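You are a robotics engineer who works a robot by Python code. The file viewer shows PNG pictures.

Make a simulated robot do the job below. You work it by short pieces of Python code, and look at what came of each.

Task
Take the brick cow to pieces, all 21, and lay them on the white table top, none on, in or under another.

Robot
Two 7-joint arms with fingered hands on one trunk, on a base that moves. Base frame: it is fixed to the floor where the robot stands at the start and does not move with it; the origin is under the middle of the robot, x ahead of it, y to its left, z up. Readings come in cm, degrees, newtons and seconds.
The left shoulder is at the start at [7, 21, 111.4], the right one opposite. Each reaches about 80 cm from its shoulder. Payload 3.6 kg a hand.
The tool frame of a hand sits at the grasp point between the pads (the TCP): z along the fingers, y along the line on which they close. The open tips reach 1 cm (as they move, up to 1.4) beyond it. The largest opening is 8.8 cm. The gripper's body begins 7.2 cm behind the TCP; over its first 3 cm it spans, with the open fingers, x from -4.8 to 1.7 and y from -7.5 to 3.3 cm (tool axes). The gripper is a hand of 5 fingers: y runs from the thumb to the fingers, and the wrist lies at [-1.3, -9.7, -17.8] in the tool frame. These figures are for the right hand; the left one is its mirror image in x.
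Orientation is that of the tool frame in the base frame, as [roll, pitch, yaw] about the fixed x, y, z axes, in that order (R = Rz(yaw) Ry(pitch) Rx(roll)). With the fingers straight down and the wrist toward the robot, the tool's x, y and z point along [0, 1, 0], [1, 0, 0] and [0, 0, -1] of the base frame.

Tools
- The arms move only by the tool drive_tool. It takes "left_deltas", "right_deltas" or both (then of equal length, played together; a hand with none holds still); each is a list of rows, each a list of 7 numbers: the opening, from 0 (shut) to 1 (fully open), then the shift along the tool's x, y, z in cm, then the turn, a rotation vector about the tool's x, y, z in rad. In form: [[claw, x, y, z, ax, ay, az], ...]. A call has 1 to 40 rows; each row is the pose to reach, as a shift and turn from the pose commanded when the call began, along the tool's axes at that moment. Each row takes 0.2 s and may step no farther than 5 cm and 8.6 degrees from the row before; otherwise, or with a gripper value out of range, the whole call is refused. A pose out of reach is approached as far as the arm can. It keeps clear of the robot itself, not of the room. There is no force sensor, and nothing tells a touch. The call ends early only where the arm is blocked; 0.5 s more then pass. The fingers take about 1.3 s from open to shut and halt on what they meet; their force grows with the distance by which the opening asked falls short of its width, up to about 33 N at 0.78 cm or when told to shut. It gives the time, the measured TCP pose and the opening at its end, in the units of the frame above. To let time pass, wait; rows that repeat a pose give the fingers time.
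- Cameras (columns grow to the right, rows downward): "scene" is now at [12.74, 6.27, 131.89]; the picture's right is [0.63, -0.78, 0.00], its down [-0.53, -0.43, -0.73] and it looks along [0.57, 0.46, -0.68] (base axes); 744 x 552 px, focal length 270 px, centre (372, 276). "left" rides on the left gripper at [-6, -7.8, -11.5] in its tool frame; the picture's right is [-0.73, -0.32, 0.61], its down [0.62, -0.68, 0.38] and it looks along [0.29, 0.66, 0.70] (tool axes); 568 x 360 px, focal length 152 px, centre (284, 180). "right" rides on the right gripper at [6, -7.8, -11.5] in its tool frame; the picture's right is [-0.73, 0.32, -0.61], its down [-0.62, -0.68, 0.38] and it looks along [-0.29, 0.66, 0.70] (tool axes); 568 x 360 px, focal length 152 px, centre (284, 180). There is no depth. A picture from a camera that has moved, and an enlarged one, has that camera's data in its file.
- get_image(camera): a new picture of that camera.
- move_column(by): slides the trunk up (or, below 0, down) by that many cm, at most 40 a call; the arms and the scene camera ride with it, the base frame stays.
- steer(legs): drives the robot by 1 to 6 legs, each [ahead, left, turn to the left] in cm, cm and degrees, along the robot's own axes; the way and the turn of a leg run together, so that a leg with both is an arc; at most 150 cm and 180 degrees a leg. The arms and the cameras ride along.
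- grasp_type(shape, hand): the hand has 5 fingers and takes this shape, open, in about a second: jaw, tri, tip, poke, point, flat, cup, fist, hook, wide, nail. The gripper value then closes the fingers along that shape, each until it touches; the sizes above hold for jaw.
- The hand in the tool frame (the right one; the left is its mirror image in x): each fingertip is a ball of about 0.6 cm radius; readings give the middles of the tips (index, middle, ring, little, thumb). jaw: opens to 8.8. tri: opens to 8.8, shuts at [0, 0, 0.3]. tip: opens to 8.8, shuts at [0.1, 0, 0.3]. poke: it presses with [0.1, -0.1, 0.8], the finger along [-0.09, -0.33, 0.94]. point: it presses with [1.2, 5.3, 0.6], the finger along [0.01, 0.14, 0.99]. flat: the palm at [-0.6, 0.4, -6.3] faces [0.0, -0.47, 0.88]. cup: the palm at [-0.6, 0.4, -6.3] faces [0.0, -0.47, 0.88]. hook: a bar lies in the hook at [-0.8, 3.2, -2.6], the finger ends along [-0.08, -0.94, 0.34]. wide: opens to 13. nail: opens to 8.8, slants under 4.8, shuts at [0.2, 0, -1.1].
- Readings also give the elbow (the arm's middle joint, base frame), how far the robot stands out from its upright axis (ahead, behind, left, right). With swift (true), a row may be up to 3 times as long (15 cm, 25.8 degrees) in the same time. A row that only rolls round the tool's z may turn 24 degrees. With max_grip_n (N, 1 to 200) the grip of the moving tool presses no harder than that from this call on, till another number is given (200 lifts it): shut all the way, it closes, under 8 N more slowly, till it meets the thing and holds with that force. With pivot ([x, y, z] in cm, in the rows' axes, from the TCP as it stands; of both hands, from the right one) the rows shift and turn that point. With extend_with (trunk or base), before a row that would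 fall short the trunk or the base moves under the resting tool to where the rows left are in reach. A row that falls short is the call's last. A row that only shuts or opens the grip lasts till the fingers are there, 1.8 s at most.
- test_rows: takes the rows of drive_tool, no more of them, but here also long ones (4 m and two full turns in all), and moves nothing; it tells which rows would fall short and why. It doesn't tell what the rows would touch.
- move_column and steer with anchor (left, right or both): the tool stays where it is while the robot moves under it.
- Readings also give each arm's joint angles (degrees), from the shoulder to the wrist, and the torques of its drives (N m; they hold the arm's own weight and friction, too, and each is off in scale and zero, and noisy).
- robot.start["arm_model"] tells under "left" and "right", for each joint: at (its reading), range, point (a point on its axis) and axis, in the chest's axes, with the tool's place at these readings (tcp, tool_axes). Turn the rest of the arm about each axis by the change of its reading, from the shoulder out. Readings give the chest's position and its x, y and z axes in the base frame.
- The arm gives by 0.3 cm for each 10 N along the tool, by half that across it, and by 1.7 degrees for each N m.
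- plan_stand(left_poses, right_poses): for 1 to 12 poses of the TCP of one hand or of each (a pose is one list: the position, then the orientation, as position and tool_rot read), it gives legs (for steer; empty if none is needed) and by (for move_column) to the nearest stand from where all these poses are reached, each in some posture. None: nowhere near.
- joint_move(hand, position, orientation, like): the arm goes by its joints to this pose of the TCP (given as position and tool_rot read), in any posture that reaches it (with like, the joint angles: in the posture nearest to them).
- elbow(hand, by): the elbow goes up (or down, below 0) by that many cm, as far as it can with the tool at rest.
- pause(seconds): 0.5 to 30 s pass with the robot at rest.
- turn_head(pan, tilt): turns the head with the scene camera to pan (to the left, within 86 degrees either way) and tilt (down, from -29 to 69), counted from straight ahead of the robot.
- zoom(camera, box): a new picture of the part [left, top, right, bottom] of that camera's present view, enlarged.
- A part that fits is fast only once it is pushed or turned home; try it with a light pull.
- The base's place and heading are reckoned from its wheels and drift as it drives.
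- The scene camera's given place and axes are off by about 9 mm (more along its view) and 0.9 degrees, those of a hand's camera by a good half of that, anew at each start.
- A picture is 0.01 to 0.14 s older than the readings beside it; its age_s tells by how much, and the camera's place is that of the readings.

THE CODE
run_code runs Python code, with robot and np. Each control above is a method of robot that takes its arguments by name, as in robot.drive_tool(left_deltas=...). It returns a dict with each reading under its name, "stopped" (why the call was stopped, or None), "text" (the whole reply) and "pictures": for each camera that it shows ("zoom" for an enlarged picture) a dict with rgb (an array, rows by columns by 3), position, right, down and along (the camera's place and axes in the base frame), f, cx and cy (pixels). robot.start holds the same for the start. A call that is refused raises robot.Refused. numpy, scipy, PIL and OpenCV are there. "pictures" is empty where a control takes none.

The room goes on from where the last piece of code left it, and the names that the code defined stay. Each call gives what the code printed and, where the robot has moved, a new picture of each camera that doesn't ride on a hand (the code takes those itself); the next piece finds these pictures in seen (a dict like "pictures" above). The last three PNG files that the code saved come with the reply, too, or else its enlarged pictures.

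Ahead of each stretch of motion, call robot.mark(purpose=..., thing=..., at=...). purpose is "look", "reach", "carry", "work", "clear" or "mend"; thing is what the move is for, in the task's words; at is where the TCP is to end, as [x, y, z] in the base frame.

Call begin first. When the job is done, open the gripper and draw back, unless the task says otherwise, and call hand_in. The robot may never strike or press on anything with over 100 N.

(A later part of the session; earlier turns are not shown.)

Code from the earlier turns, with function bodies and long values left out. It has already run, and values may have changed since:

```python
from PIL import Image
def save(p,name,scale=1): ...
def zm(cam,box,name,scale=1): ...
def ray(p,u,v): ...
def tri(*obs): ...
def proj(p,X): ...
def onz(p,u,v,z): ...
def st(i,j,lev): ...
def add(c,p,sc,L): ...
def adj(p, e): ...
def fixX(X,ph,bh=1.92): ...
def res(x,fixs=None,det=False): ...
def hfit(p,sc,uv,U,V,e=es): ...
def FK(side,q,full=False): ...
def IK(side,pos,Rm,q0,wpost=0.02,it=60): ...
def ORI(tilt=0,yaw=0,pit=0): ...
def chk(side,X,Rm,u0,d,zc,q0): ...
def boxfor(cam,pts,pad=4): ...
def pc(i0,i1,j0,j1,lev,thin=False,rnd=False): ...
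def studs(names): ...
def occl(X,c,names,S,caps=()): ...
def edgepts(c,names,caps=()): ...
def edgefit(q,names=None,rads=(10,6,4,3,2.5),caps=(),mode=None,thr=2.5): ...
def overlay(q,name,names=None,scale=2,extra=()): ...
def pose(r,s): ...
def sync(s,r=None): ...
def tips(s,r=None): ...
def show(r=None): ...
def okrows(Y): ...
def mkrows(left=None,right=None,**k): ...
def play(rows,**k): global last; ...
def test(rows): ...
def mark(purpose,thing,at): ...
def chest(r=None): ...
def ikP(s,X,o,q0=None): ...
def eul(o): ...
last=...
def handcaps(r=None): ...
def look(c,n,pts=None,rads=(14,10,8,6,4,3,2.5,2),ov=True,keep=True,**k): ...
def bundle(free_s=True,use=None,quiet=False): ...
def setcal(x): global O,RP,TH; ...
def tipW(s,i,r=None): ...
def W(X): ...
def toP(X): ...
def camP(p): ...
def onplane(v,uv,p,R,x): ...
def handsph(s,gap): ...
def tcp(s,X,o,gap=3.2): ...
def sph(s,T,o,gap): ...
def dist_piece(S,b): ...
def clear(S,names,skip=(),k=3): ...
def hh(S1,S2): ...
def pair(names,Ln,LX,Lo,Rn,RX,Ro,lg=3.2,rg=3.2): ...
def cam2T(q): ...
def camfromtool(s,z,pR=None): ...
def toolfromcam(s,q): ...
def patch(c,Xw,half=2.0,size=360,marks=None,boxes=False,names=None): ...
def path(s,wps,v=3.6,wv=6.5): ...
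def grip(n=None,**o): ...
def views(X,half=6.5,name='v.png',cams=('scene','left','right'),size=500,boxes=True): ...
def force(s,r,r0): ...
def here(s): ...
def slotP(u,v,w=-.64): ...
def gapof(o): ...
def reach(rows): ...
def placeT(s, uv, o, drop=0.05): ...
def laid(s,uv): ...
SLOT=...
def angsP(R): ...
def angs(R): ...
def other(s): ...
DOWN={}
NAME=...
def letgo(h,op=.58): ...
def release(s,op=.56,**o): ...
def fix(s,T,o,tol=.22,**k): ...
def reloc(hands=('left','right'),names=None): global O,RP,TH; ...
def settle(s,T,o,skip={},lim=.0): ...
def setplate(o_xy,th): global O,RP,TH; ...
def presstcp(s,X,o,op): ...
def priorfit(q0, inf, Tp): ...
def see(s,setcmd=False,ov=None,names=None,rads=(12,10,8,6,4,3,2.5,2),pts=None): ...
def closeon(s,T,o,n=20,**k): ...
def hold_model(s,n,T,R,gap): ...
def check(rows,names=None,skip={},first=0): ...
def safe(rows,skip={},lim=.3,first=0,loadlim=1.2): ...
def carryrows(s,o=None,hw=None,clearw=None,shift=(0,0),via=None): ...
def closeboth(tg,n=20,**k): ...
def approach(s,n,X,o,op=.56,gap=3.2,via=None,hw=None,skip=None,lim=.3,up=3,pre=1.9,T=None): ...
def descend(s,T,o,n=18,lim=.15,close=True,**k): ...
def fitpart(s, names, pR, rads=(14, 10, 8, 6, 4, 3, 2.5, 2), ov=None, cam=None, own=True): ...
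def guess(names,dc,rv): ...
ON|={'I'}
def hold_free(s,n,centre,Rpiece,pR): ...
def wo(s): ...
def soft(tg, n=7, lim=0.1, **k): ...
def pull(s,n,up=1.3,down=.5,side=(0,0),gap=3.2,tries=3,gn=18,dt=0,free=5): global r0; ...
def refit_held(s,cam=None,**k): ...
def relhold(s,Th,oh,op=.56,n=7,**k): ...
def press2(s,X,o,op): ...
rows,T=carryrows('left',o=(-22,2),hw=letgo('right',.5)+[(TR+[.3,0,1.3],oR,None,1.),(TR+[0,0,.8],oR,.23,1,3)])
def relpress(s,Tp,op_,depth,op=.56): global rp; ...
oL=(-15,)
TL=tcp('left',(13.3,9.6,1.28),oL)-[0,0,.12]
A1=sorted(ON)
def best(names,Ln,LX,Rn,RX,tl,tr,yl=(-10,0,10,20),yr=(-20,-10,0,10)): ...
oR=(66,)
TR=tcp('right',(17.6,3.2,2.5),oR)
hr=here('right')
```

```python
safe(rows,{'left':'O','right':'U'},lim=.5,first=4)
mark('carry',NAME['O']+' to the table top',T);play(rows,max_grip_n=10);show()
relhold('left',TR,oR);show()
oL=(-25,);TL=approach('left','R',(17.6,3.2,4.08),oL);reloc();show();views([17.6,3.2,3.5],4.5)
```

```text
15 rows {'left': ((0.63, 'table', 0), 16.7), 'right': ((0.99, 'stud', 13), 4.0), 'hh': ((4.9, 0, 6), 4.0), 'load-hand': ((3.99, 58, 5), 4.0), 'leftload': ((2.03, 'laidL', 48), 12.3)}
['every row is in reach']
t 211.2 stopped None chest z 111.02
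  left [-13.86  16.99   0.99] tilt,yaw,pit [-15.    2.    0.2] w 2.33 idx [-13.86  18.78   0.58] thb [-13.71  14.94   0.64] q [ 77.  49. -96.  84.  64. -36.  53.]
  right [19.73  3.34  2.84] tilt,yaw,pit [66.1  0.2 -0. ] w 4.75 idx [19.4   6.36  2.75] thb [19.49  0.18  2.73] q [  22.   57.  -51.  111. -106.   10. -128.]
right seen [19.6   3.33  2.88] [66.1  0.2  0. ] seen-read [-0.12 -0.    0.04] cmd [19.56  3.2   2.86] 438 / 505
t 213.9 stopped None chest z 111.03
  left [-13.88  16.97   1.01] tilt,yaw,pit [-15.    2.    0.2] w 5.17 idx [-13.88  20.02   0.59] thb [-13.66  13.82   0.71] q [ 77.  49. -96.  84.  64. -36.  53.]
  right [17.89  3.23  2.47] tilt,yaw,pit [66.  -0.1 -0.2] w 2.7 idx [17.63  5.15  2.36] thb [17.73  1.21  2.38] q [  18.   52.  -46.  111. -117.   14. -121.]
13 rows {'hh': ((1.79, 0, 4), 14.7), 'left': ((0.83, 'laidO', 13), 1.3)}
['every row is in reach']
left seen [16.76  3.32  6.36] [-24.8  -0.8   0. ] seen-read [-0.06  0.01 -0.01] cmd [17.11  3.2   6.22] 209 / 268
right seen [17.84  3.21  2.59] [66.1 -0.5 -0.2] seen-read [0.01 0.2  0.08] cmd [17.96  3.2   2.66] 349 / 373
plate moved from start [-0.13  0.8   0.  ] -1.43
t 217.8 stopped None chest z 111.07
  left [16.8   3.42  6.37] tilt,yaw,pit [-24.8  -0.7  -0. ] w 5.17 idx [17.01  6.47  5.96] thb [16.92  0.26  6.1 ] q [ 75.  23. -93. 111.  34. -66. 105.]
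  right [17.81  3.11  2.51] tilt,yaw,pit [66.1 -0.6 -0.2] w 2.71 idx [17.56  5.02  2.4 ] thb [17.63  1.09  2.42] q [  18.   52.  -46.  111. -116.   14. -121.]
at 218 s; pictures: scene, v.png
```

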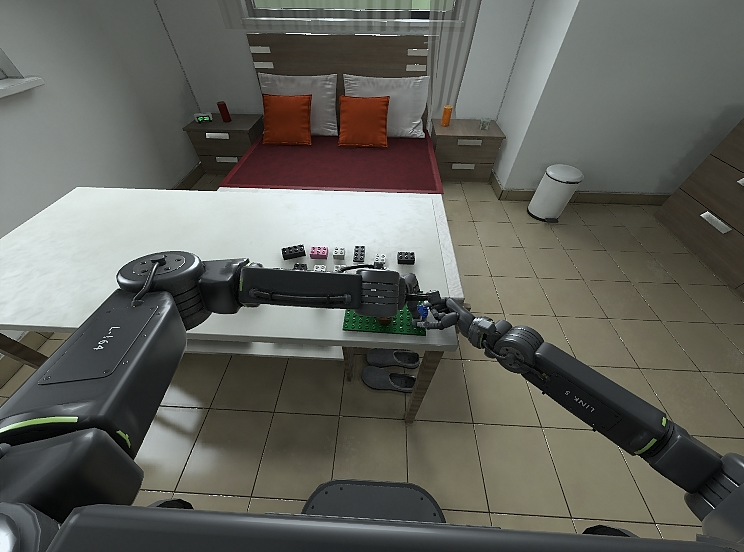

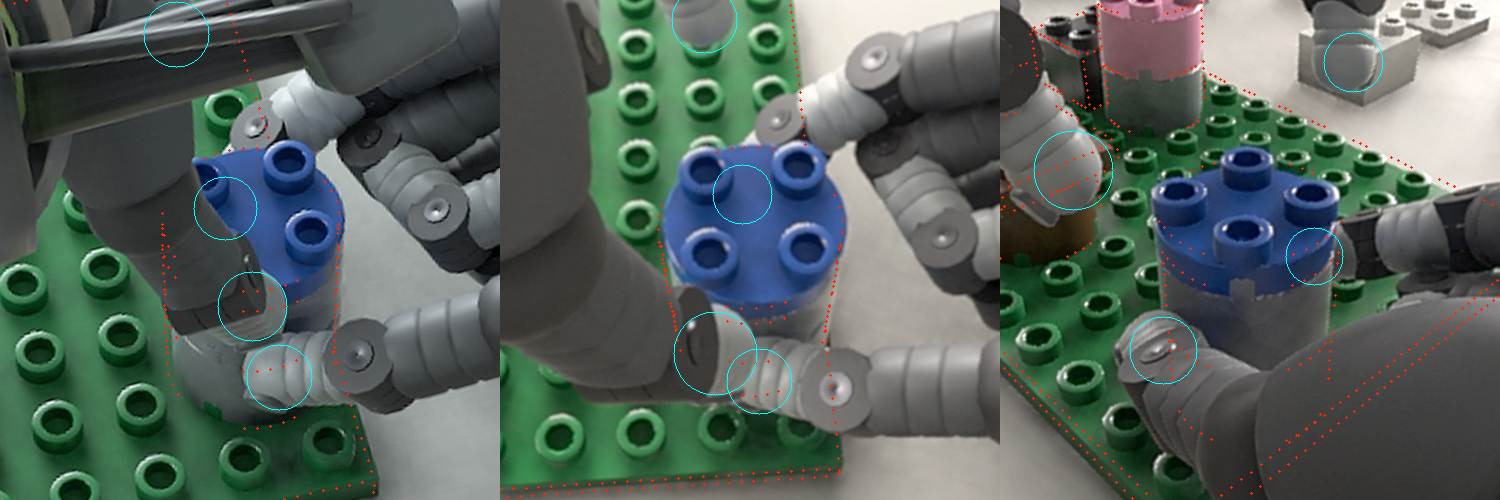

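```python
soft({'left':(TL,oL)},lim=.1);show();see('left');views([17.6,3.2,3.5],3.5)
```

```text
left seen [16.77  3.32  6.37] [-24.8  -0.8   0. ] seen-read [-0.03 -0.1   0.  ] cmd [17.08  3.3   6.22] 208 / 261
3 rows {'left': ((0.79, 'R', 13), 2.3), 'hh': ((0.02, 0, 3), 4.7)}
Traceback (most recent call last):
  File "code75", line 1, in <module>
    soft({'left':(TL,oL)},lim=.1);show();see('left');views([17.6,3.2,3.5],3.5)
    ~~~~^^^^^^^^^^^^^^^^^^^^^^^^^
  File "code64", line 6, in soft
    if min(v[0][0] for v in c.values())<lim: raise RuntimeError('tight')
                                             ^^^^^^^^^^^^^^^^^^^^^^^^^^^
RuntimeError: tight
at 218 s; pictures: 629_zoom.png
```

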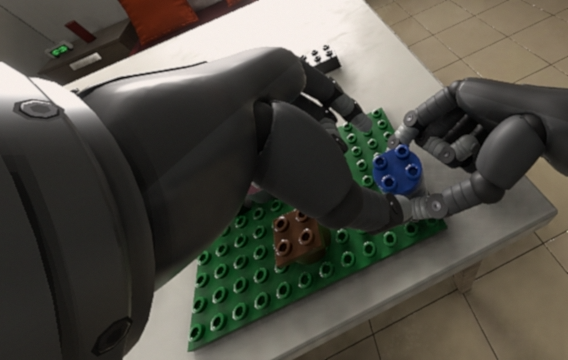

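```python
soft({'left':(TL,oL)},lim=-.05);show();see('left');views([17.6,3.2,3.5],3.5)
```

```text
left seen [16.85  3.4   6.49] [-24.8  -0.7  -0.2] seen-read [ 0.05 -0.02  0.12] cmd [16.77  3.32  6.37] 196 / 268
3 rows {'left': ((0.77, 'R', 13), 2.3), 'hh': ((0.02, 0, 3), 4.7)}
t 220.7 stopped None chest z 111.07
  left [17.55  3.32  4.21] tilt,yaw,pit [-25.2   0.2   0.3] w 2.34 idx [17.57  5.14  3.76] thb [17.71  1.18  3.93] q [ 72.  21. -94. 109.  30. -66. 107.]
  right [17.82  3.09  2.5 ] tilt,yaw,pit [66.1 -0.5 -0.2] w 2.68 idx [17.57  5.01  2.39] thb [17.65  1.04  2.39] q [  18.   52.  -46.  111. -116.   14. -121.]
left seen [17.49  3.26  4.4 ] [-25.3   0.3  -0. ] seen-read [-0.07 -0.06  0.19] cmd [17.43  3.2   4.32] 134 / 159
at 221 s; pictures: scene, v.png
```

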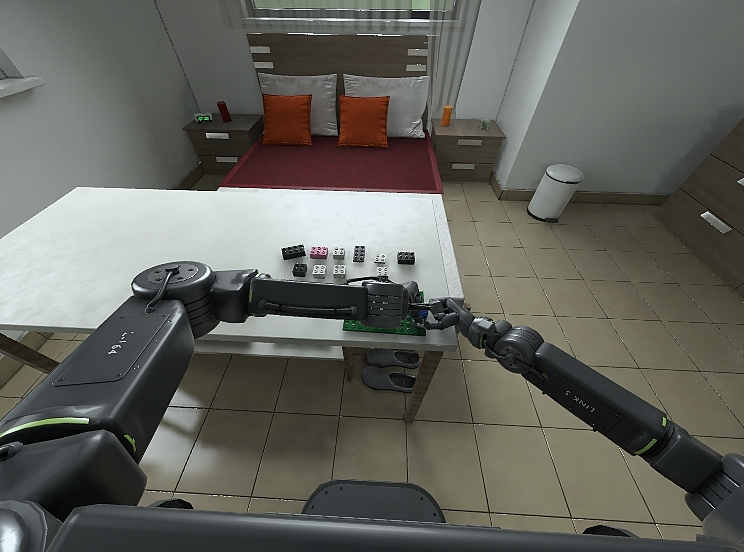

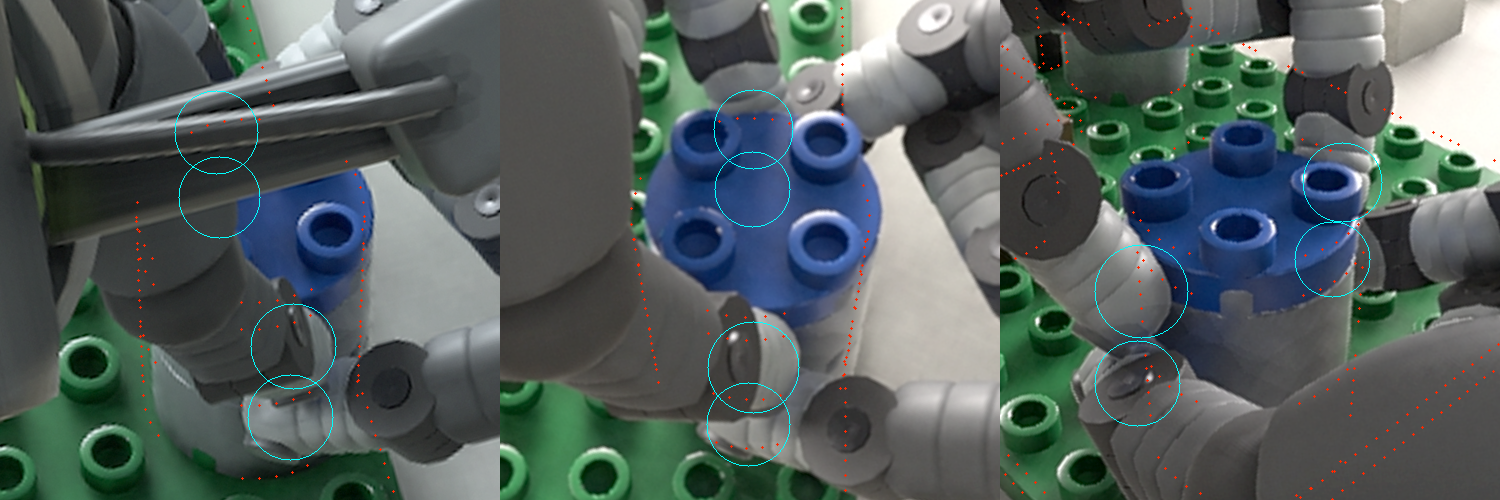

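```python
pull('left','R',up=1.4,down=.6,gn=17);views([17.6,3.2,4],4)
```

```text
pull 0 F [-0.8   2.97  0.94] holder [ 0.73 -1.94 -3.15] lag [-0.27  0.11  0.24] w 1.96
t 222.3 stopped None chest z 111.12
  left [17.71  3.09  5.47] tilt,yaw,pit [-25.2   0.2   0.3] w 1.96 idx [17.82  4.78  5.1 ] thb [17.88  1.11  5.3 ] q [ 74.  21. -94. 110.  32. -67. 107.]
  right [18.02  3.27  2.21] tilt,yaw,pit [66.3 -0.7 -0.2] w 2.63 idx [17.65  5.08  2.44] thb [17.77  1.24  2.41] q [  18.   52.  -47.  110. -116.   13. -122.]
at 222 s; pictures: scene, v.png
```

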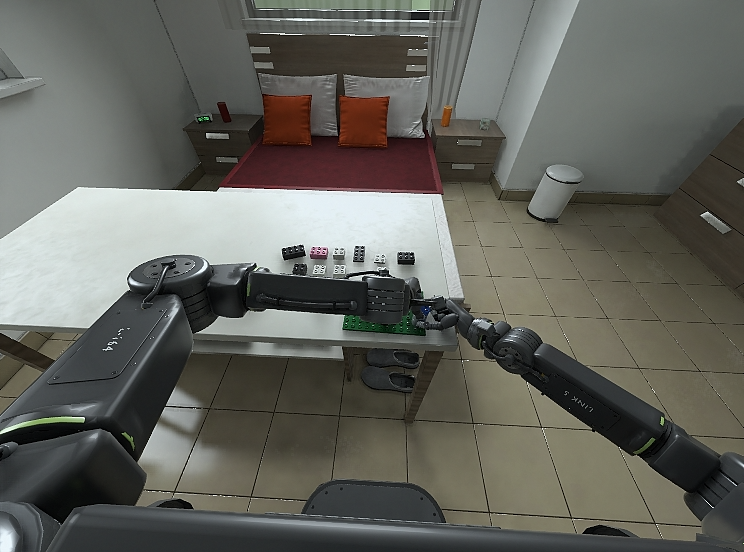

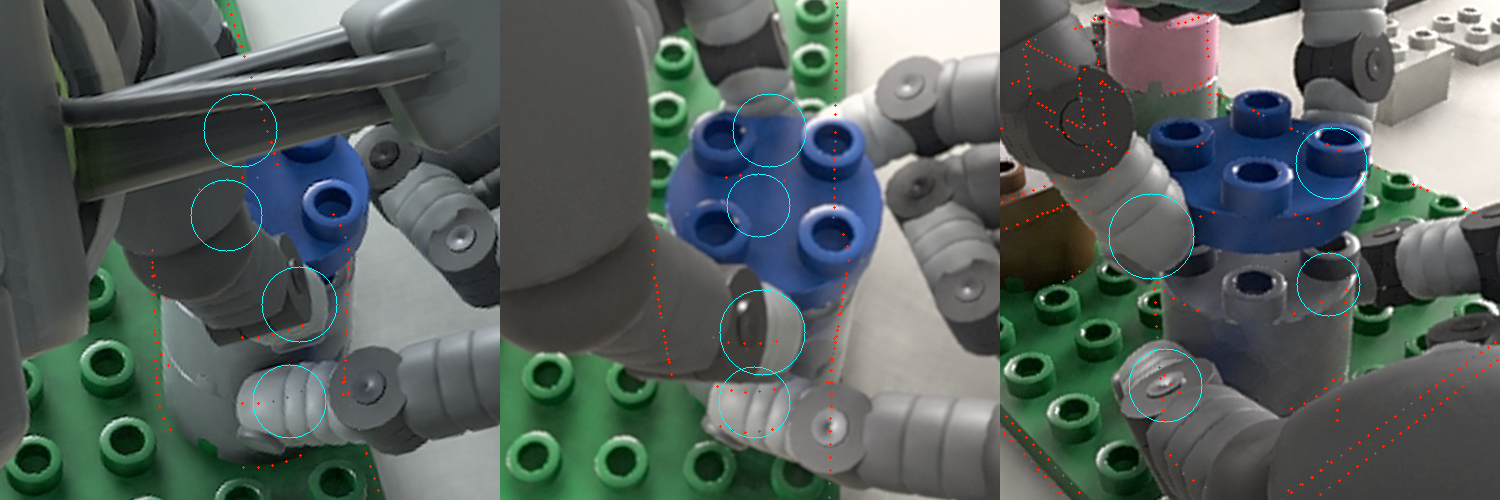

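```python
reloc(('right',));SLOT.update(R=(-12,11),S=(-17.3,11),T=(14.5,18.7),Q=(20.3,18.7),P=(-6.5,4.5),M=(-12,4.5))
oR=(49,);TR=tcp('right',(17.6,3.2,1.12),oR)
rows,T=carryrows('left',o=(-22,2),via=(4,8),hw=letgo('right',.56)+[(TR+[.4,0,.8],(53,),None,.7),(TR,oR,None,.5)]);safe(rows,{'left':'R','right':'S'},lim=.12)
mark('carry',NAME['R']+' to the table top',T);play(rows,max_grip_n=9);show()
Image.fromarray(np.hstack([patch('scene',W(T),5,500,marks=[])[0],patch('left',W(T),5,500,marks=[])[0],patch('right',W(TR),5,500,marks=[],boxes=True)[0]])).save('v.png')
```

```text
right seen [17.91  3.22  2.2 ] [66.3 -0.2 -0.1] seen-read [-0.11 -0.05 -0.01] cmd [17.93  3.3   2.06] 279 / 310
plate moved from start [0.02 0.91 0.  ] -1.85
12 rows {'hh': ((1.88, 0, 4), 0.0), 'load-hand': ((3.37, 34, 5), 1.0), 'left': ((0.12, 'table', 13), 13.7), 'leftload': ((2.19, 'laidJ', 44), 10.3)}
['every row is in reach']
t 225.2 stopped None chest z 110.87
  left [-11.96   9.35   0.34] tilt,yaw,pit [-22.    2.2   0.4] w 2.2 idx [-11.93  11.04  -0.03] thb [-11.83   7.2    0.13] q [ 74.  60. -99. 103.  50. -32.  71.]
  right [17.74  3.01  1.31] tilt,yaw,pit [48.8 -0.1 -0.1] w 5.02 idx [17.45  6.15  1.04] thb [17.61 -0.22  1.15] q [  17.   47.  -40.  117. -138.   37. -112.]
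at 225 s; pictures: scene, v.png
```

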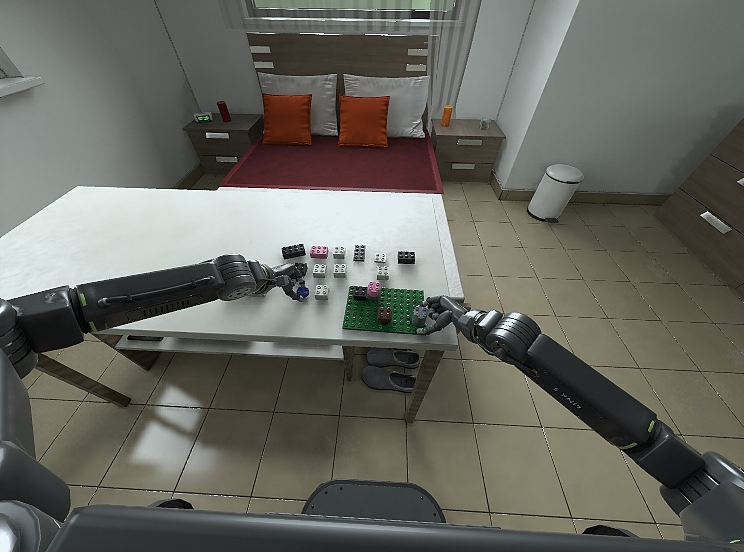

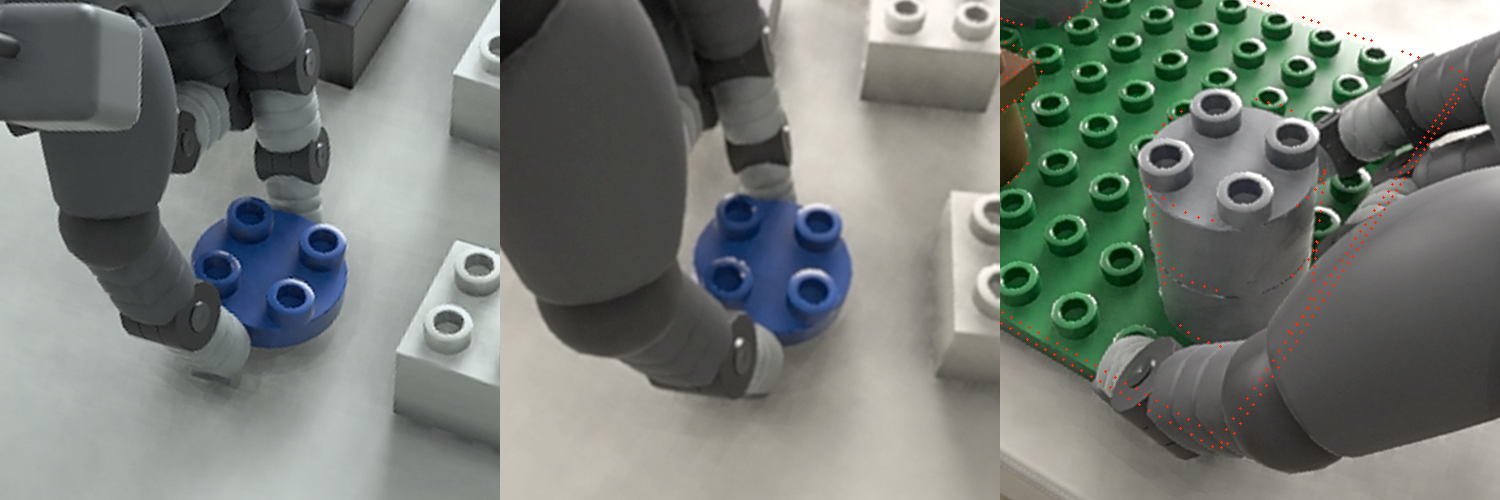

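```python
relhold('left',TR,oR);show()
oL=(-26,);TL=approach('left','S',(17.6,3.2,3.2),oL);reloc();soft({'left':(TL,oL)},lim=-.05);show()
pull('left','S',up=1.3,down=.55,gn=17);views([17.6,3.2,2.5],4.5)
```

```text
right seen [17.83  3.09  1.44] [48.9  0.  -0. ] seen-read [0.09 0.08 0.13] cmd [17.9   3.2   1.38] 398 / 446
t 228.0 stopped None chest z 110.86
  left [-12.1    9.35   0.23] tilt,yaw,pit [-22.    2.1   0. ] w 4.53 idx [-12.12  12.38  -0.09] thb [-11.77   6.53  -0.04] q [ 75.  59. -99. 103.  51. -32.  71.]
  right [17.9   3.21  1.2 ] tilt,yaw,pit [48.8 -0.1 -0.1] w 2.66 idx [17.66  4.97  0.99] thb [17.76  0.93  1.05] q [  17.   48.  -40.  116. -138.   36. -112.]
12 rows {'hh': ((1.62, 0, 6), 13.7), 'left': ((1.23, 'S', 0), 13.7)}
['every row is in reach']
left seen [17.38  3.35  5.2 ] [-26.1   0.6  -0.1] seen-read [ 0.12  0.28 -0.04] cmd [17.09  3.2   5.34] 172 / 204
right seen [17.95  3.36  1.32] [48.8  0.4 -0. ] seen-read [-0.03  0.14  0.21] cmd [17.9   3.2   1.38] 251 / 304
plate moved from start [-0.    0.76  0.  ] -2.32
left seen [17.34  3.34  5.17] [-26.2   0.5  -0.1] seen-read [ 0.04  0.07 -0.06] cmd [17.14  3.41  5.34] 168 / 197
3 rows {'left': ((0.75, 'S', 13), 1.7), 'hh': ((0.06, 0, 4), 4.3)}
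t 234.0 stopped None chest z 110.97
  left [17.4   3.1   3.35] tilt,yaw,pit [-26.1   0.1   0.1] w 2.76 idx [17.52  5.07  3.1 ] thb [17.54  1.28  3.17] q [ 71.  22. -94. 109.  29. -64. 107.]
  right [18.03  3.43  1.11] tilt,yaw,pit [48.8  0.3 -0.1] w 2.56 idx [17.73  5.2   0.86] thb [17.85  1.26  0.97] q [  17.   48.  -40.  116. -138.   36. -112.]
pull 0 F [ 2.58  2.53 -1.87] holder [ 1.48 -1.25 -8.64] lag [-0.1   0.08  0.01] w 2.31
t 235.9 stopped None chest z 110.93
  left [17.52  3.12  4.73] tilt,yaw,pit [-26.1   0.1   0.5] w 2.31 idx [17.61  5.08  4.47] thb [17.68  1.35  4.55] q [ 72.  22. -93. 110.  30. -65. 106.]
  right [18.03  3.37  1.04] tilt,yaw,pit [49.   0.4  0.3] w 2.38 idx [17.81  5.1   0.91] thb [17.84  1.23  1.03] q [  17.   48.  -40.  116. -138.   35. -113.]
at 236 s; pictures: scene, v.png
```

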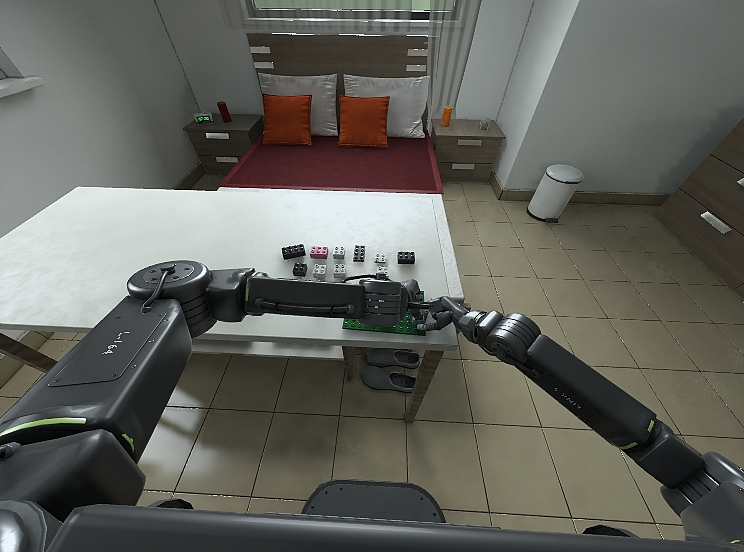

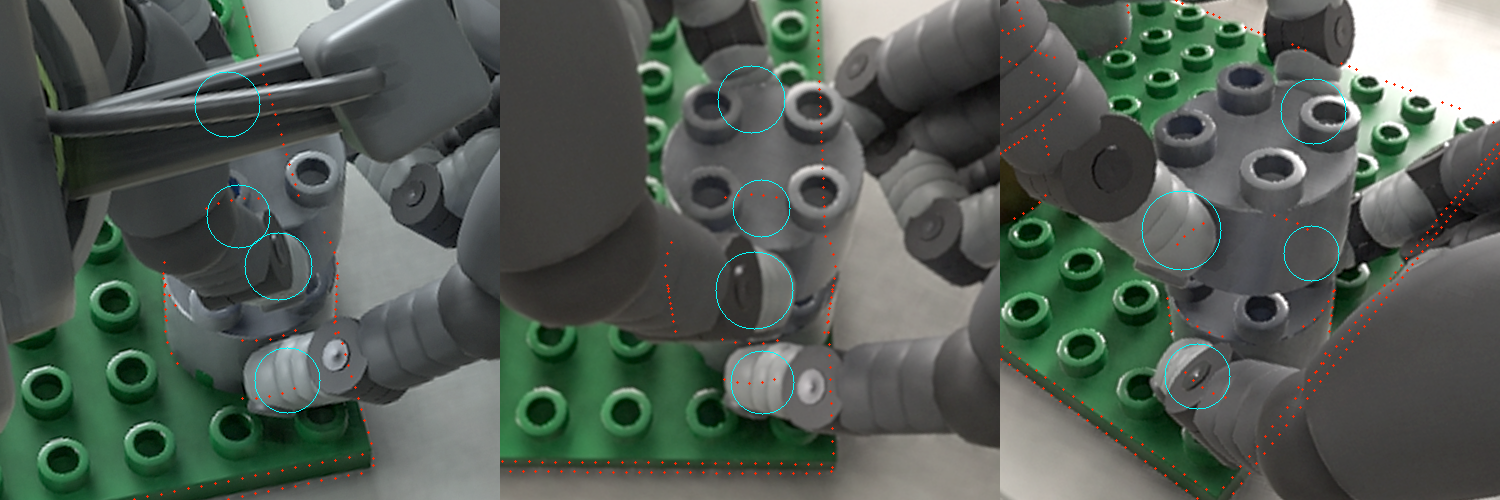

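```python
reloc(('right',));hr=here('right')
rows,T=carryrows('left',o=(-22,2),via=(1,7),hw=[(hr+[0,0,DOWN['right']],None,None,1,3),(hr+[0,0,DOWN['right']],None,None,1,8)]);safe(rows,{'left':'S','right':'T'},lim=.2)
mark('carry',NAME['S']+' to the table top',T);play(rows,max_grip_n=10);show()
GN=10;release('left')
oL=(-28,);TP=presstcp('left',(9.6,3.2,3.14),oL,.56);h=here('left')
rows=mkrows(left=[(h+[0,0,3.3],None,None,1.6),((-3,4,7),None,None),(TP+[-.7,0,2.8],oL,None),(TP+[0,0,.9],oL,None,1.3)]);safe(rows,{'left':''})
mark('reach','hold the green plate down by the stool',TP);play(rows);reloc();show();views([13,3.2,2.5],7)
```

```text
right seen [18.05  3.35  1.15] [49.1  0.7  0.3] seen-read [ 0.02 -0.02  0.11] cmd [17.94  3.42  0.83] 265 / 300
plate moved from start [0.   0.82 0.  ] -2.61
15 rows {'hh': ((1.7, 13, 18), 0.0), 'left': ((0.63, 'table', 13), 16.7), 'load-hand': ((2.13, 46, 27), 1.0), 'leftload': ((2.08, 'laidR', 46), 14.0)}
['every row is in reach']
t 240.1 stopped None chest z 111.21
  left [-17.45   8.61   0.99] tilt,yaw,pit [-22.2   2.3   0.5] w 2.45 idx [-17.37  10.5    0.77] thb [-17.36   6.65   0.82] q [ 75.  66. -99. 100.  64. -27.  54.]
  right [18.06  3.24  1.2 ] tilt,yaw,pit [48.8  0.6 -0. ] w 2.38 idx [17.84  4.97  1.05] thb [17.97  1.13  1.07] q [  17.   48.  -40.  116. -138.   36. -113.]
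12 rows {'hh': ((7.63, 0, 13), 13.7), 'left': ((0.73, 'stud', 0), 13.7)}
['every row is in reach']
left seen [9.34 0.08 4.37] [-28.1  -0.7   0.4] seen-read [-0.09 -0.03  0.  ] cmd [9.4  0.21 4.41] 198 / 211
right seen [18.    3.34  1.29] [48.8  0.3  0. ] seen-read [-0.08  0.1   0.09] cmd [17.96  3.4   1.38] 391 / 430
plate moved from start [0.04 0.76 0.  ] -2.14
t 245.1 stopped None chest z 111.03
  left [9.33 0.17 4.37] tilt,yaw,pit [-28.1  -0.6   0.4] w 4.94 idx [9.51 3.21 4.02] thb [ 9.46 -2.98  4.1 ] q [ 69.  40. -94. 124.  27. -60. 105.]
  right [18.01  3.23  1.2 ] tilt,yaw,pit [48.8  0.2 -0. ] w 2.34 idx [17.7   5.05  0.91] thb [17.91  1.13  1.07] q [  17.   48.  -40.  116. -138.   36. -112.]
at 245 s; pictures: scene, v.png
```

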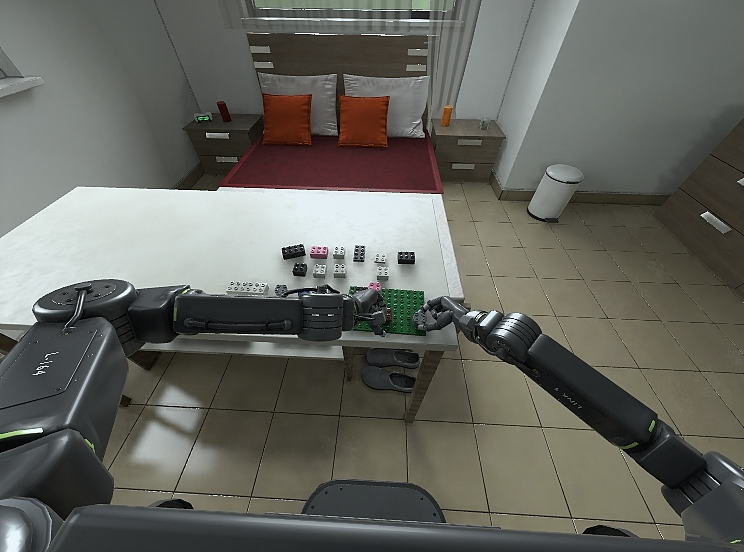

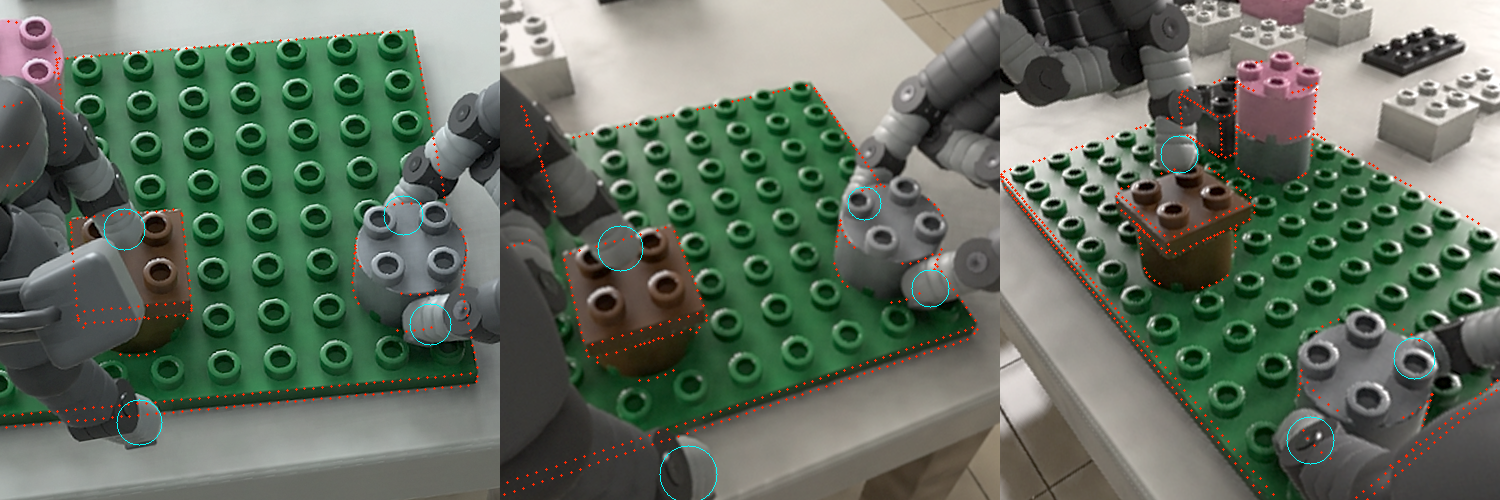

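```python
see('left',True);rp=last
mark('work','press the green plate down by the stool',TP)
play(mkrows(left=[(TP-[0,0,.65],oL,None,.4)]));print(force('left',last,rp));DOWN['leftpre']=.65
pull('right','T',up=1.5,down=.35,dt=-7,gn=17);print(force('left',last,rp));views([15,3.2,2],6)
```

```text
left seen [9.34 0.07 4.38] [-28.1  -0.7   0.4] seen-read [ 0.01 -0.1   0.01] cmd [9.31 0.28 4.41] 196 / 212
[ 0.72 -0.59 -9.99]
pull 0 F [-1.32  1.95  1.35] holder [ -0.37   3.24 -11.  ] lag [-0.1   0.27  0.23] w 2.06
t 248.1 stopped None chest z 111.04
  left [9.44 0.29 3.3 ] tilt,yaw,pit [-28.3   0.2   1.5] w 4.95 idx [9.58 3.43 2.98] thb [ 9.62 -2.85  2.97] q [ 68.  39. -95. 122.  24. -59. 107.]
  right [17.99  3.12  2.65] tilt,yaw,pit [42.  -0.   0.2] w 2.06 idx [17.71  4.95  2.33] thb [17.87  1.13  2.53] q [  21.   47.  -41.  120. -142.   47. -110.]
[  0.32   2.73 -20.99]
at 248 s; pictures: scene, v.png
```

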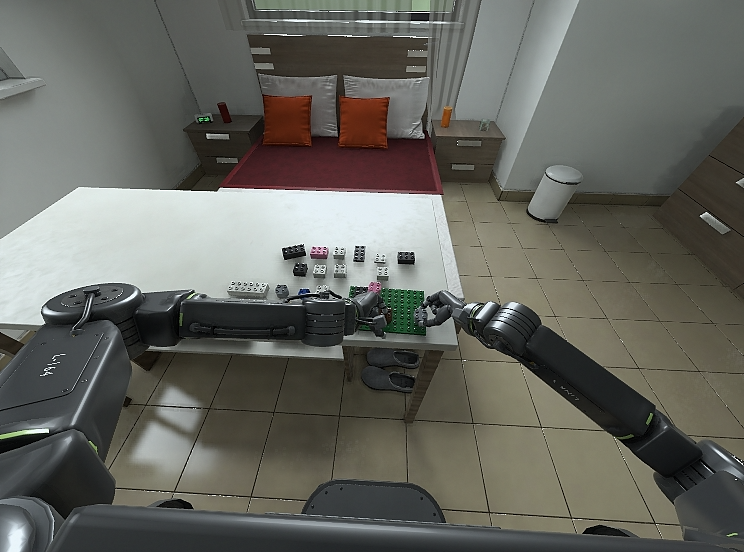

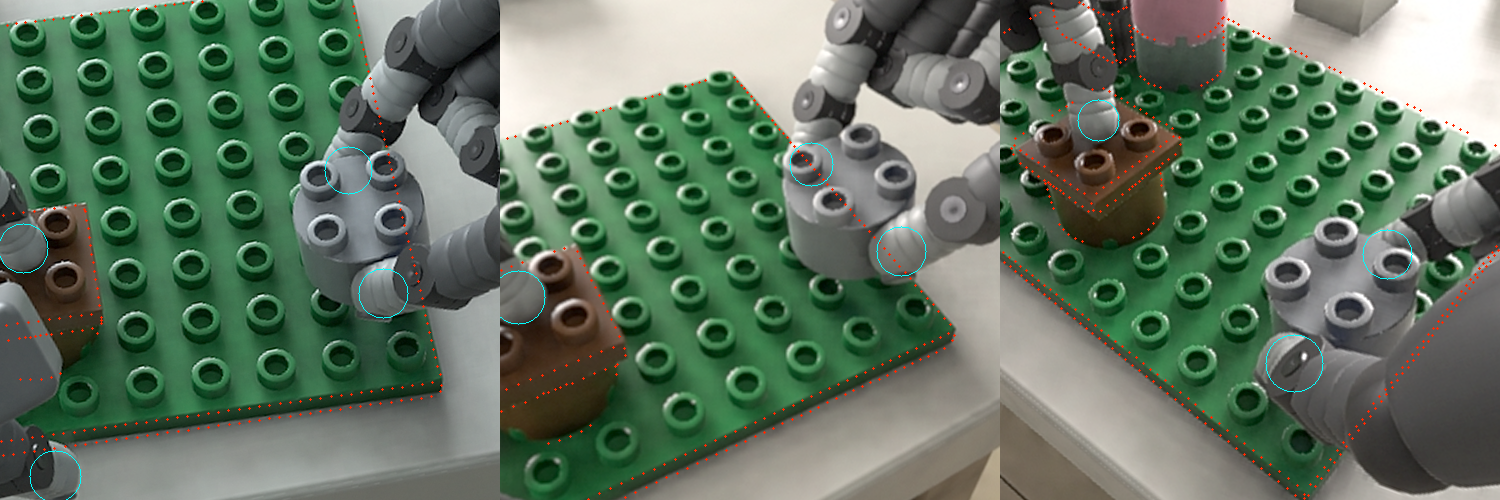

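```python
SLOT['T']=(14.5,18.5);reloc(('right',))
pair(sorted(ON),'P',(8.75,3.2,2.22),(-28,),'Q',(9.7,3.2,1.05),(45,))
oL=(-28,);TL=tcp('left',(8.75,3.2,2.2),oL)-[0,0,.12];hl=here('left')
rows,T=carryrows('right',o=(44,2),clearw=1,hw=[(hl+[0,0,2.6],None,None,1,3),(TL+[-.6,0,3.2],oL,None,1)]);safe(rows,{'left':'P','right':'T'},lim=.25)
mark('carry',NAME['T']+' to the table top',T);play(rows,max_grip_n=10);show()
Image.fromarray(np.hstack([patch('scene',W(T),6,500,marks=[])[0],patch('right',W(T),6,500,marks=[])[0],patch('left',W(T),6,500,marks=[])[0]])).save('v.png')
```

```text
right seen [17.92  3.1   2.82] [42.1  0.1  0.3] seen-read [-0.07 -0.02  0.17] cmd [17.89  3.39  2.88] 353 / 403
plate moved from start [0.12 0.79 0.  ] -2.22
P (8.75, 3.2, 2.22) (-28,) [(0.19, 'Q', 0), (0.36, 'stud', 13), (0.58, 'P', 3)] | Q (9.7, 3.2, 1.05) (45,) [(0.07, 'stud', 13), (0.32, 'P', 14), (0.41, 'U', 13)] | hands (0.19, 13, 13)
9 rows {'hh': ((6.17, 0, 13), 3.0), 'load-hand': ((5.67, 0, 0), 2.0), 'right': ((0.51, 'table', 13), 10.7), 'rightload': ((2.63, 'laidI', 3), 8.7), 'left': ((0.37, 'stud', 0), 2.7)}
['every row is in reach']
t 250.5 stopped None chest z 111.07
  left [7.87 3.31 5.49] tilt,yaw,pit [-28.    0.4  -0.1] w 4.97 idx [8.04 6.43 5.17] thb [8.05 0.16 5.25] q [ 72.  40. -92. 119.  33. -56. 101.]
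  right [14.47 17.91  0.55] tilt,yaw,pit [43.9  1.8 -0. ] w 2.34 idx [14.04 19.75  0.27] thb [14.41 15.91  0.45] q [  42.   29.  -48.   80. -122.   39. -134.]
at 250 s; pictures: scene, v.png
```

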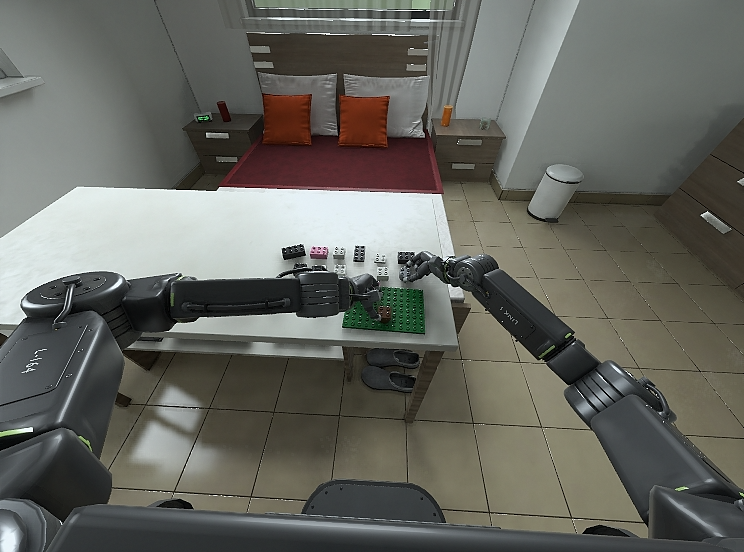

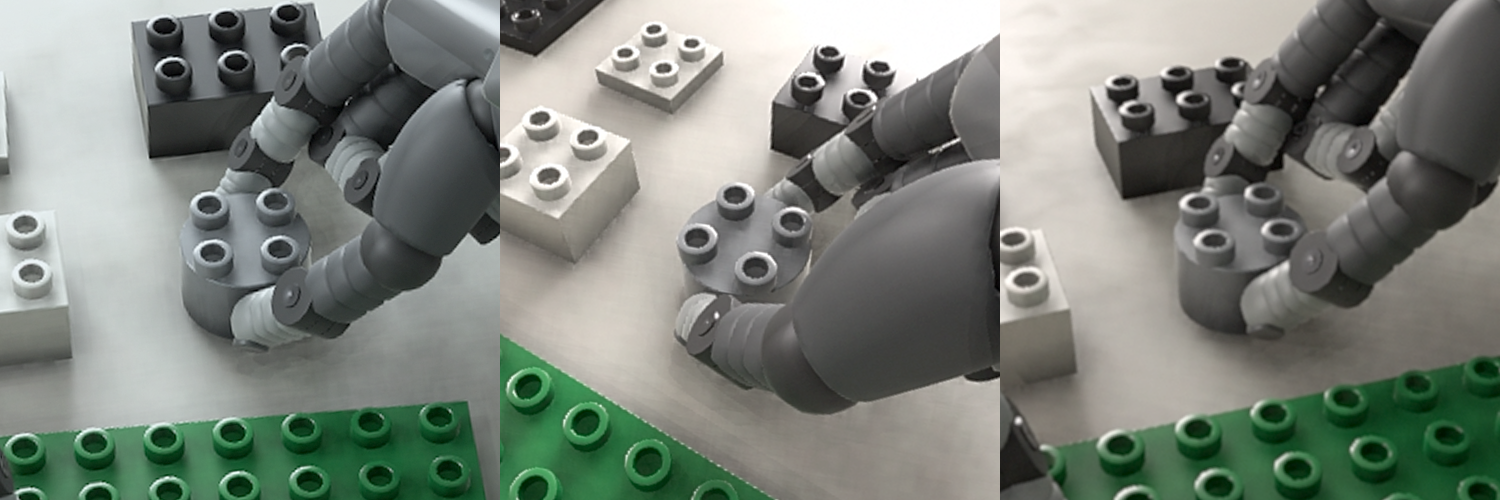

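```python
release('right',.53)
oR=(45,);TR=tcp('right',(9.65,3.2,1.08),oR);h=here('right')
rows=mkrows(right=[(h+[.3,0,3.2],None,None,1.6),((15,9.5,5),oR,None,3),(TR+[3.6,0,2],oR,None,2.5),(TR+[1.7,0,.5],oR,None,1.3)]);safe(rows,{'right':''})
mark('reach','hold the '+NAME['Q'],TR);play(rows);reloc()
soft({'right':(TR,oR)},lim=.05);show();reloc()
mark('reach',NAME['P'],TL);soft({'left':(TL,oL)},lim=-.1);show();views([9.4,3.2,2],3.5)
```

```text
10 rows {'hh': ((3.54, 0, 4), 11.7), 'right': ((0.66, 'stud', 13), 11.7)}
['every row is in reach']
left seen [8.3  2.74 5.49] [-28.    0.2  -0.1] seen-read [ 0.42 -0.58 -0.03] cmd [7.96 3.2  5.63] 163 / 227
right seen [12.05  2.55  1.59] [45.1  0.1 -0.1] seen-read [ 0.29 -0.54  0.08] cmd [11.63  3.2   1.86] 333 / 374
plate moved from start [-0.21  1.37  0.  ] -2.24
right seen [12.05  2.56  1.6 ] [45.1  0.1 -0.1] seen-read [-0.07  0.03  0.09] cmd [11.98  2.63  1.86] 287 / 320
3 rows {'right': ((0.16, 'stud', 0), 2.7), 'hh': ((2.42, 0, 6), 4.7)}
t 257.5 stopped None chest z 111.03
  left [8.23 2.74 5.52] tilt,yaw,pit [-28.    0.4  -0.3] w 4.97 idx [8.4  5.86 5.19] thb [ 8.41 -0.41  5.29] q [ 72.  40. -92. 119.  33. -56. 101.]
  right [9.87 3.24 1.52] tilt,yaw,pit [45.1 -0.1 -0.2] w 2.62 idx [9.66 5.25 1.24] thb [9.68 1.22 1.28] q [  22.   32.  -45.  115. -153.   50. -106.]
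left seen [8.33 2.76 5.49] [-27.9   0.4  -0.3] seen-read [ 0.1   0.02 -0.04] cmd [8.32 2.63 5.63] 171 / 202
right seen [9.87 3.23 1.48] [45.1  0.  -0.2] seen-read [-0.   -0.01 -0.04] cmd [9.93 3.2  1.36] 292 / 330
plate moved from start [-0.25  1.36  0.  ] -2.33
left seen [8.32 2.75 5.51] [-28.    0.4  -0.3] seen-read [ 0.04  0.01 -0.02] cmd [8.37 2.64 5.63] 169 / 200
4 rows {'left': ((0.72, 'P', 0), 3.0), 'hh': ((0.26, 0, 2), 5.7)}
t 260.5 stopped None chest z 111.0
  left [8.58 3.26 2.35] tilt,yaw,pit [-27.8   0.    0.3] w 2.82 idx [8.72 5.09 2.06] thb [8.72 1.1  2.19] q [ 69.  39. -94. 115.  29. -53. 101.]
  right [9.9  3.24 1.52] tilt,yaw,pit [45.1  0.  -0.2] w 2.53 idx [9.68 5.26 1.24] thb [9.71 1.22 1.28] q [  22.   32.  -45.  115. -153.   50. -106.]
at 260 s; pictures: scene, v.png
```

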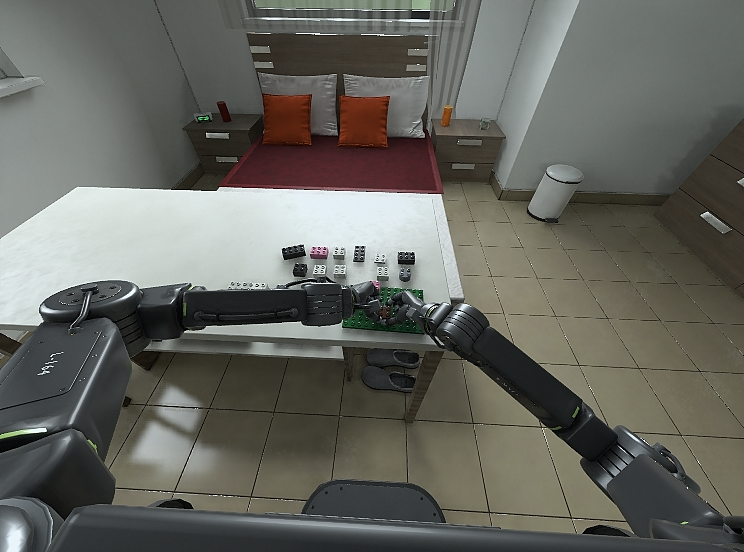

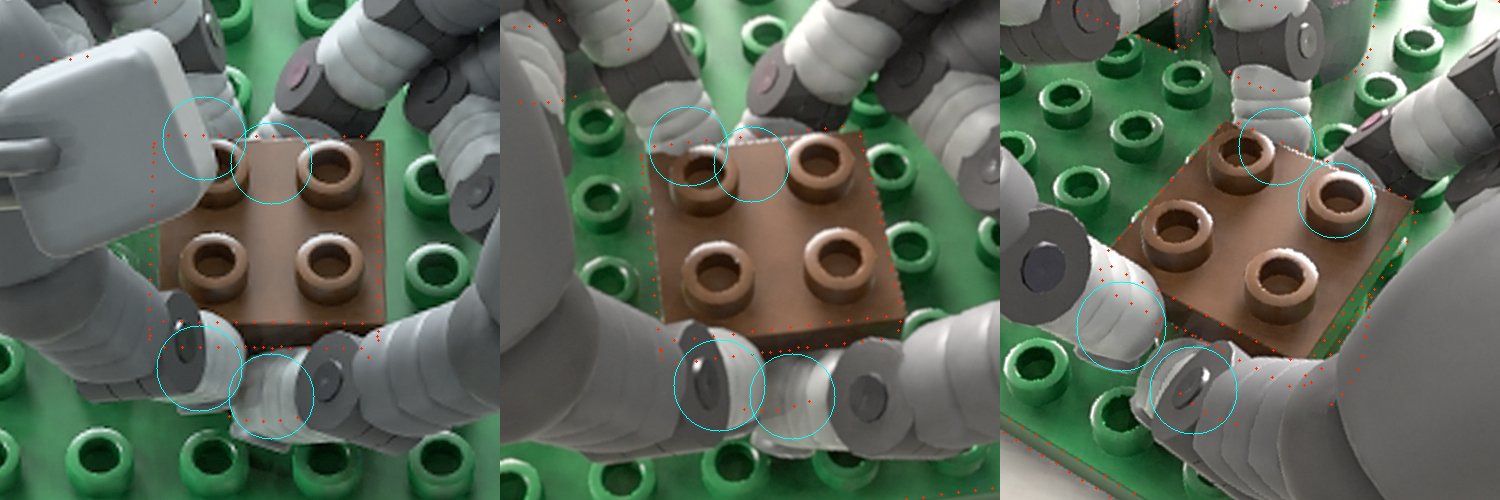

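```python
pull('left','P',up=1.3,down=.55,gn=17);views([9.4,3.2,2.3],4)
```

```text
pull 0 F [ 1.51  1.26 -1.27] holder [-1.22  2.47 -9.05] lag [ 0.05  0.   -0.12] w 2.42
t 262.5 stopped None chest z 111.23
  left [8.51 3.2  3.85] tilt,yaw,pit [-27.8   0.1   0.4] w 2.42 idx [8.98 4.88 3.72] thb [8.77 1.09 3.77] q [ 70.  39. -93. 116.  31. -54. 101.]
  right [10.01  3.2   1.26] tilt,yaw,pit [45.1  0.2  0.1] w 2.44 idx [9.76 5.02 1.19] thb [9.77 1.25 1.13] q [  22.   32.  -45.  114. -153.   49. -106.]
at 262 s; pictures: scene, v.png
```

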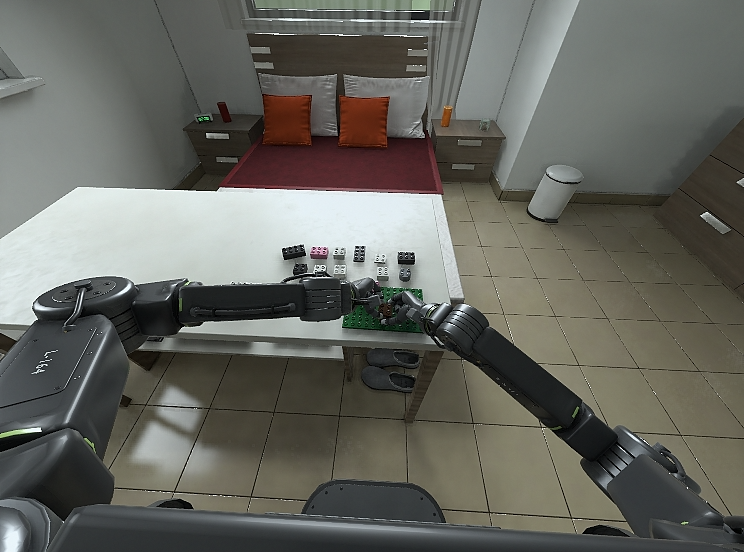

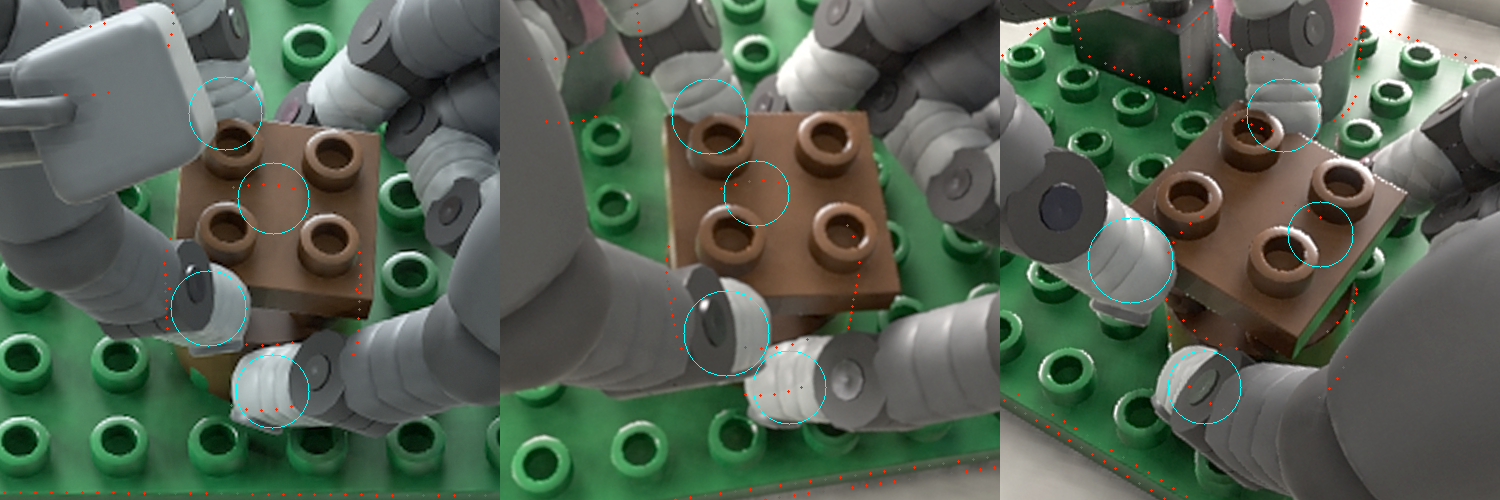

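```python
reloc(('right',));hr=here('right');SLOT['Q']=(20.2,18.5)
rows,T=carryrows('left',o=(-26,3),clearw=1.5,hw=[(hr+[0,0,DOWN['right']],None,None,1,3),(hr+[0,0,DOWN['right']],None,None,1,5)]);safe(rows,{'left':'P','right':'Q'},lim=.2)
mark('carry',NAME['P']+' to the table top',T);play(rows,max_grip_n=10);show()
release('left')
oL=(-28,);TP=presstcp('left',(6.4,3.2,.58),oL,.56);h=here('left')
rows=mkrows(left=[(h+[0,0,2.4],None,None,1.6),(TP+[-4,0,3.2],oL,None,3),(TP+[0,0,1.],oL,None,1.5)]);safe(rows,{'left':''})
mark('reach','hold the green plate down',TP);play(rows);reloc();show();views([6,3.2,1.5],7)
```

```text
right seen [10.06  3.38  1.35] [45.   0.3 -0.1] seen-read [0.06 0.18 0.09] cmd [9.98 3.21 0.81] 156 / 212
plate moved from start [-0.31  1.18  0.  ] -2.43
8 rows {'hh': ((1.43, 0, 4), 0.0), 'load-hand': ((1.65, 60, 19), 1.0), 'left': ((0.12, 'table', 13), 9.7), 'leftload': ((2.13, 'stud', 44), 1.3)}
['every row is in reach']
t 265.3 stopped None chest z 111.37
  left [-7.    2.73  0.49] tilt,yaw,pit [-26.    3.    0.4] w 2.49 idx [-6.97  4.5   0.19] thb [-6.78  0.62  0.25] q [ 69.  63. -97. 118.  33. -36.  90.]
  right [10.05  3.39  1.47] tilt,yaw,pit [45.   0.2 -0.1] w 2.55 idx [9.85 5.34 1.22] thb [9.95 1.4  1.21] q [  22.   32.  -46.  114. -153.   50. -106.]
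8 rows {'hh': ((2.77, 0, 13), 9.7), 'left': ((0.81, 'stud', 0), 9.3)}
['every row is in reach']
left seen [5.82 0.61 1.89] [-28.8  -3.3  -0.2] seen-read [-0.52  0.36 -0.19] cmd [6.2  0.21 1.95] 120 / 176
right seen [9.85 3.22 1.47] [45.1 -0.8 -0.1] seen-read [-0.21 -0.17 -0.  ] cmd [10.03  3.39  1.36] 268 / 304
plate moved from start [-0.18  1.18  0.  ] -0.19
t 268.8 stopped None chest z 111.34
  left [5.94 0.38 2.08] tilt,yaw,pit [-28.1  -2.    0.3] w 4.97 idx [6.09 3.56 1.85] thb [ 6.01 -2.7   1.75] q [ 65.  45. -94. 122.  25. -54. 103.]
  right [9.78 3.37 1.47] tilt,yaw,pit [45.1 -2.1 -0.1] w 2.56 idx [9.66 5.33 1.22] thb [9.61 1.4  1.21] q [  22.   32.  -46.  114. -153.   50. -106.]
at 269 s; pictures: scene, v.png
```

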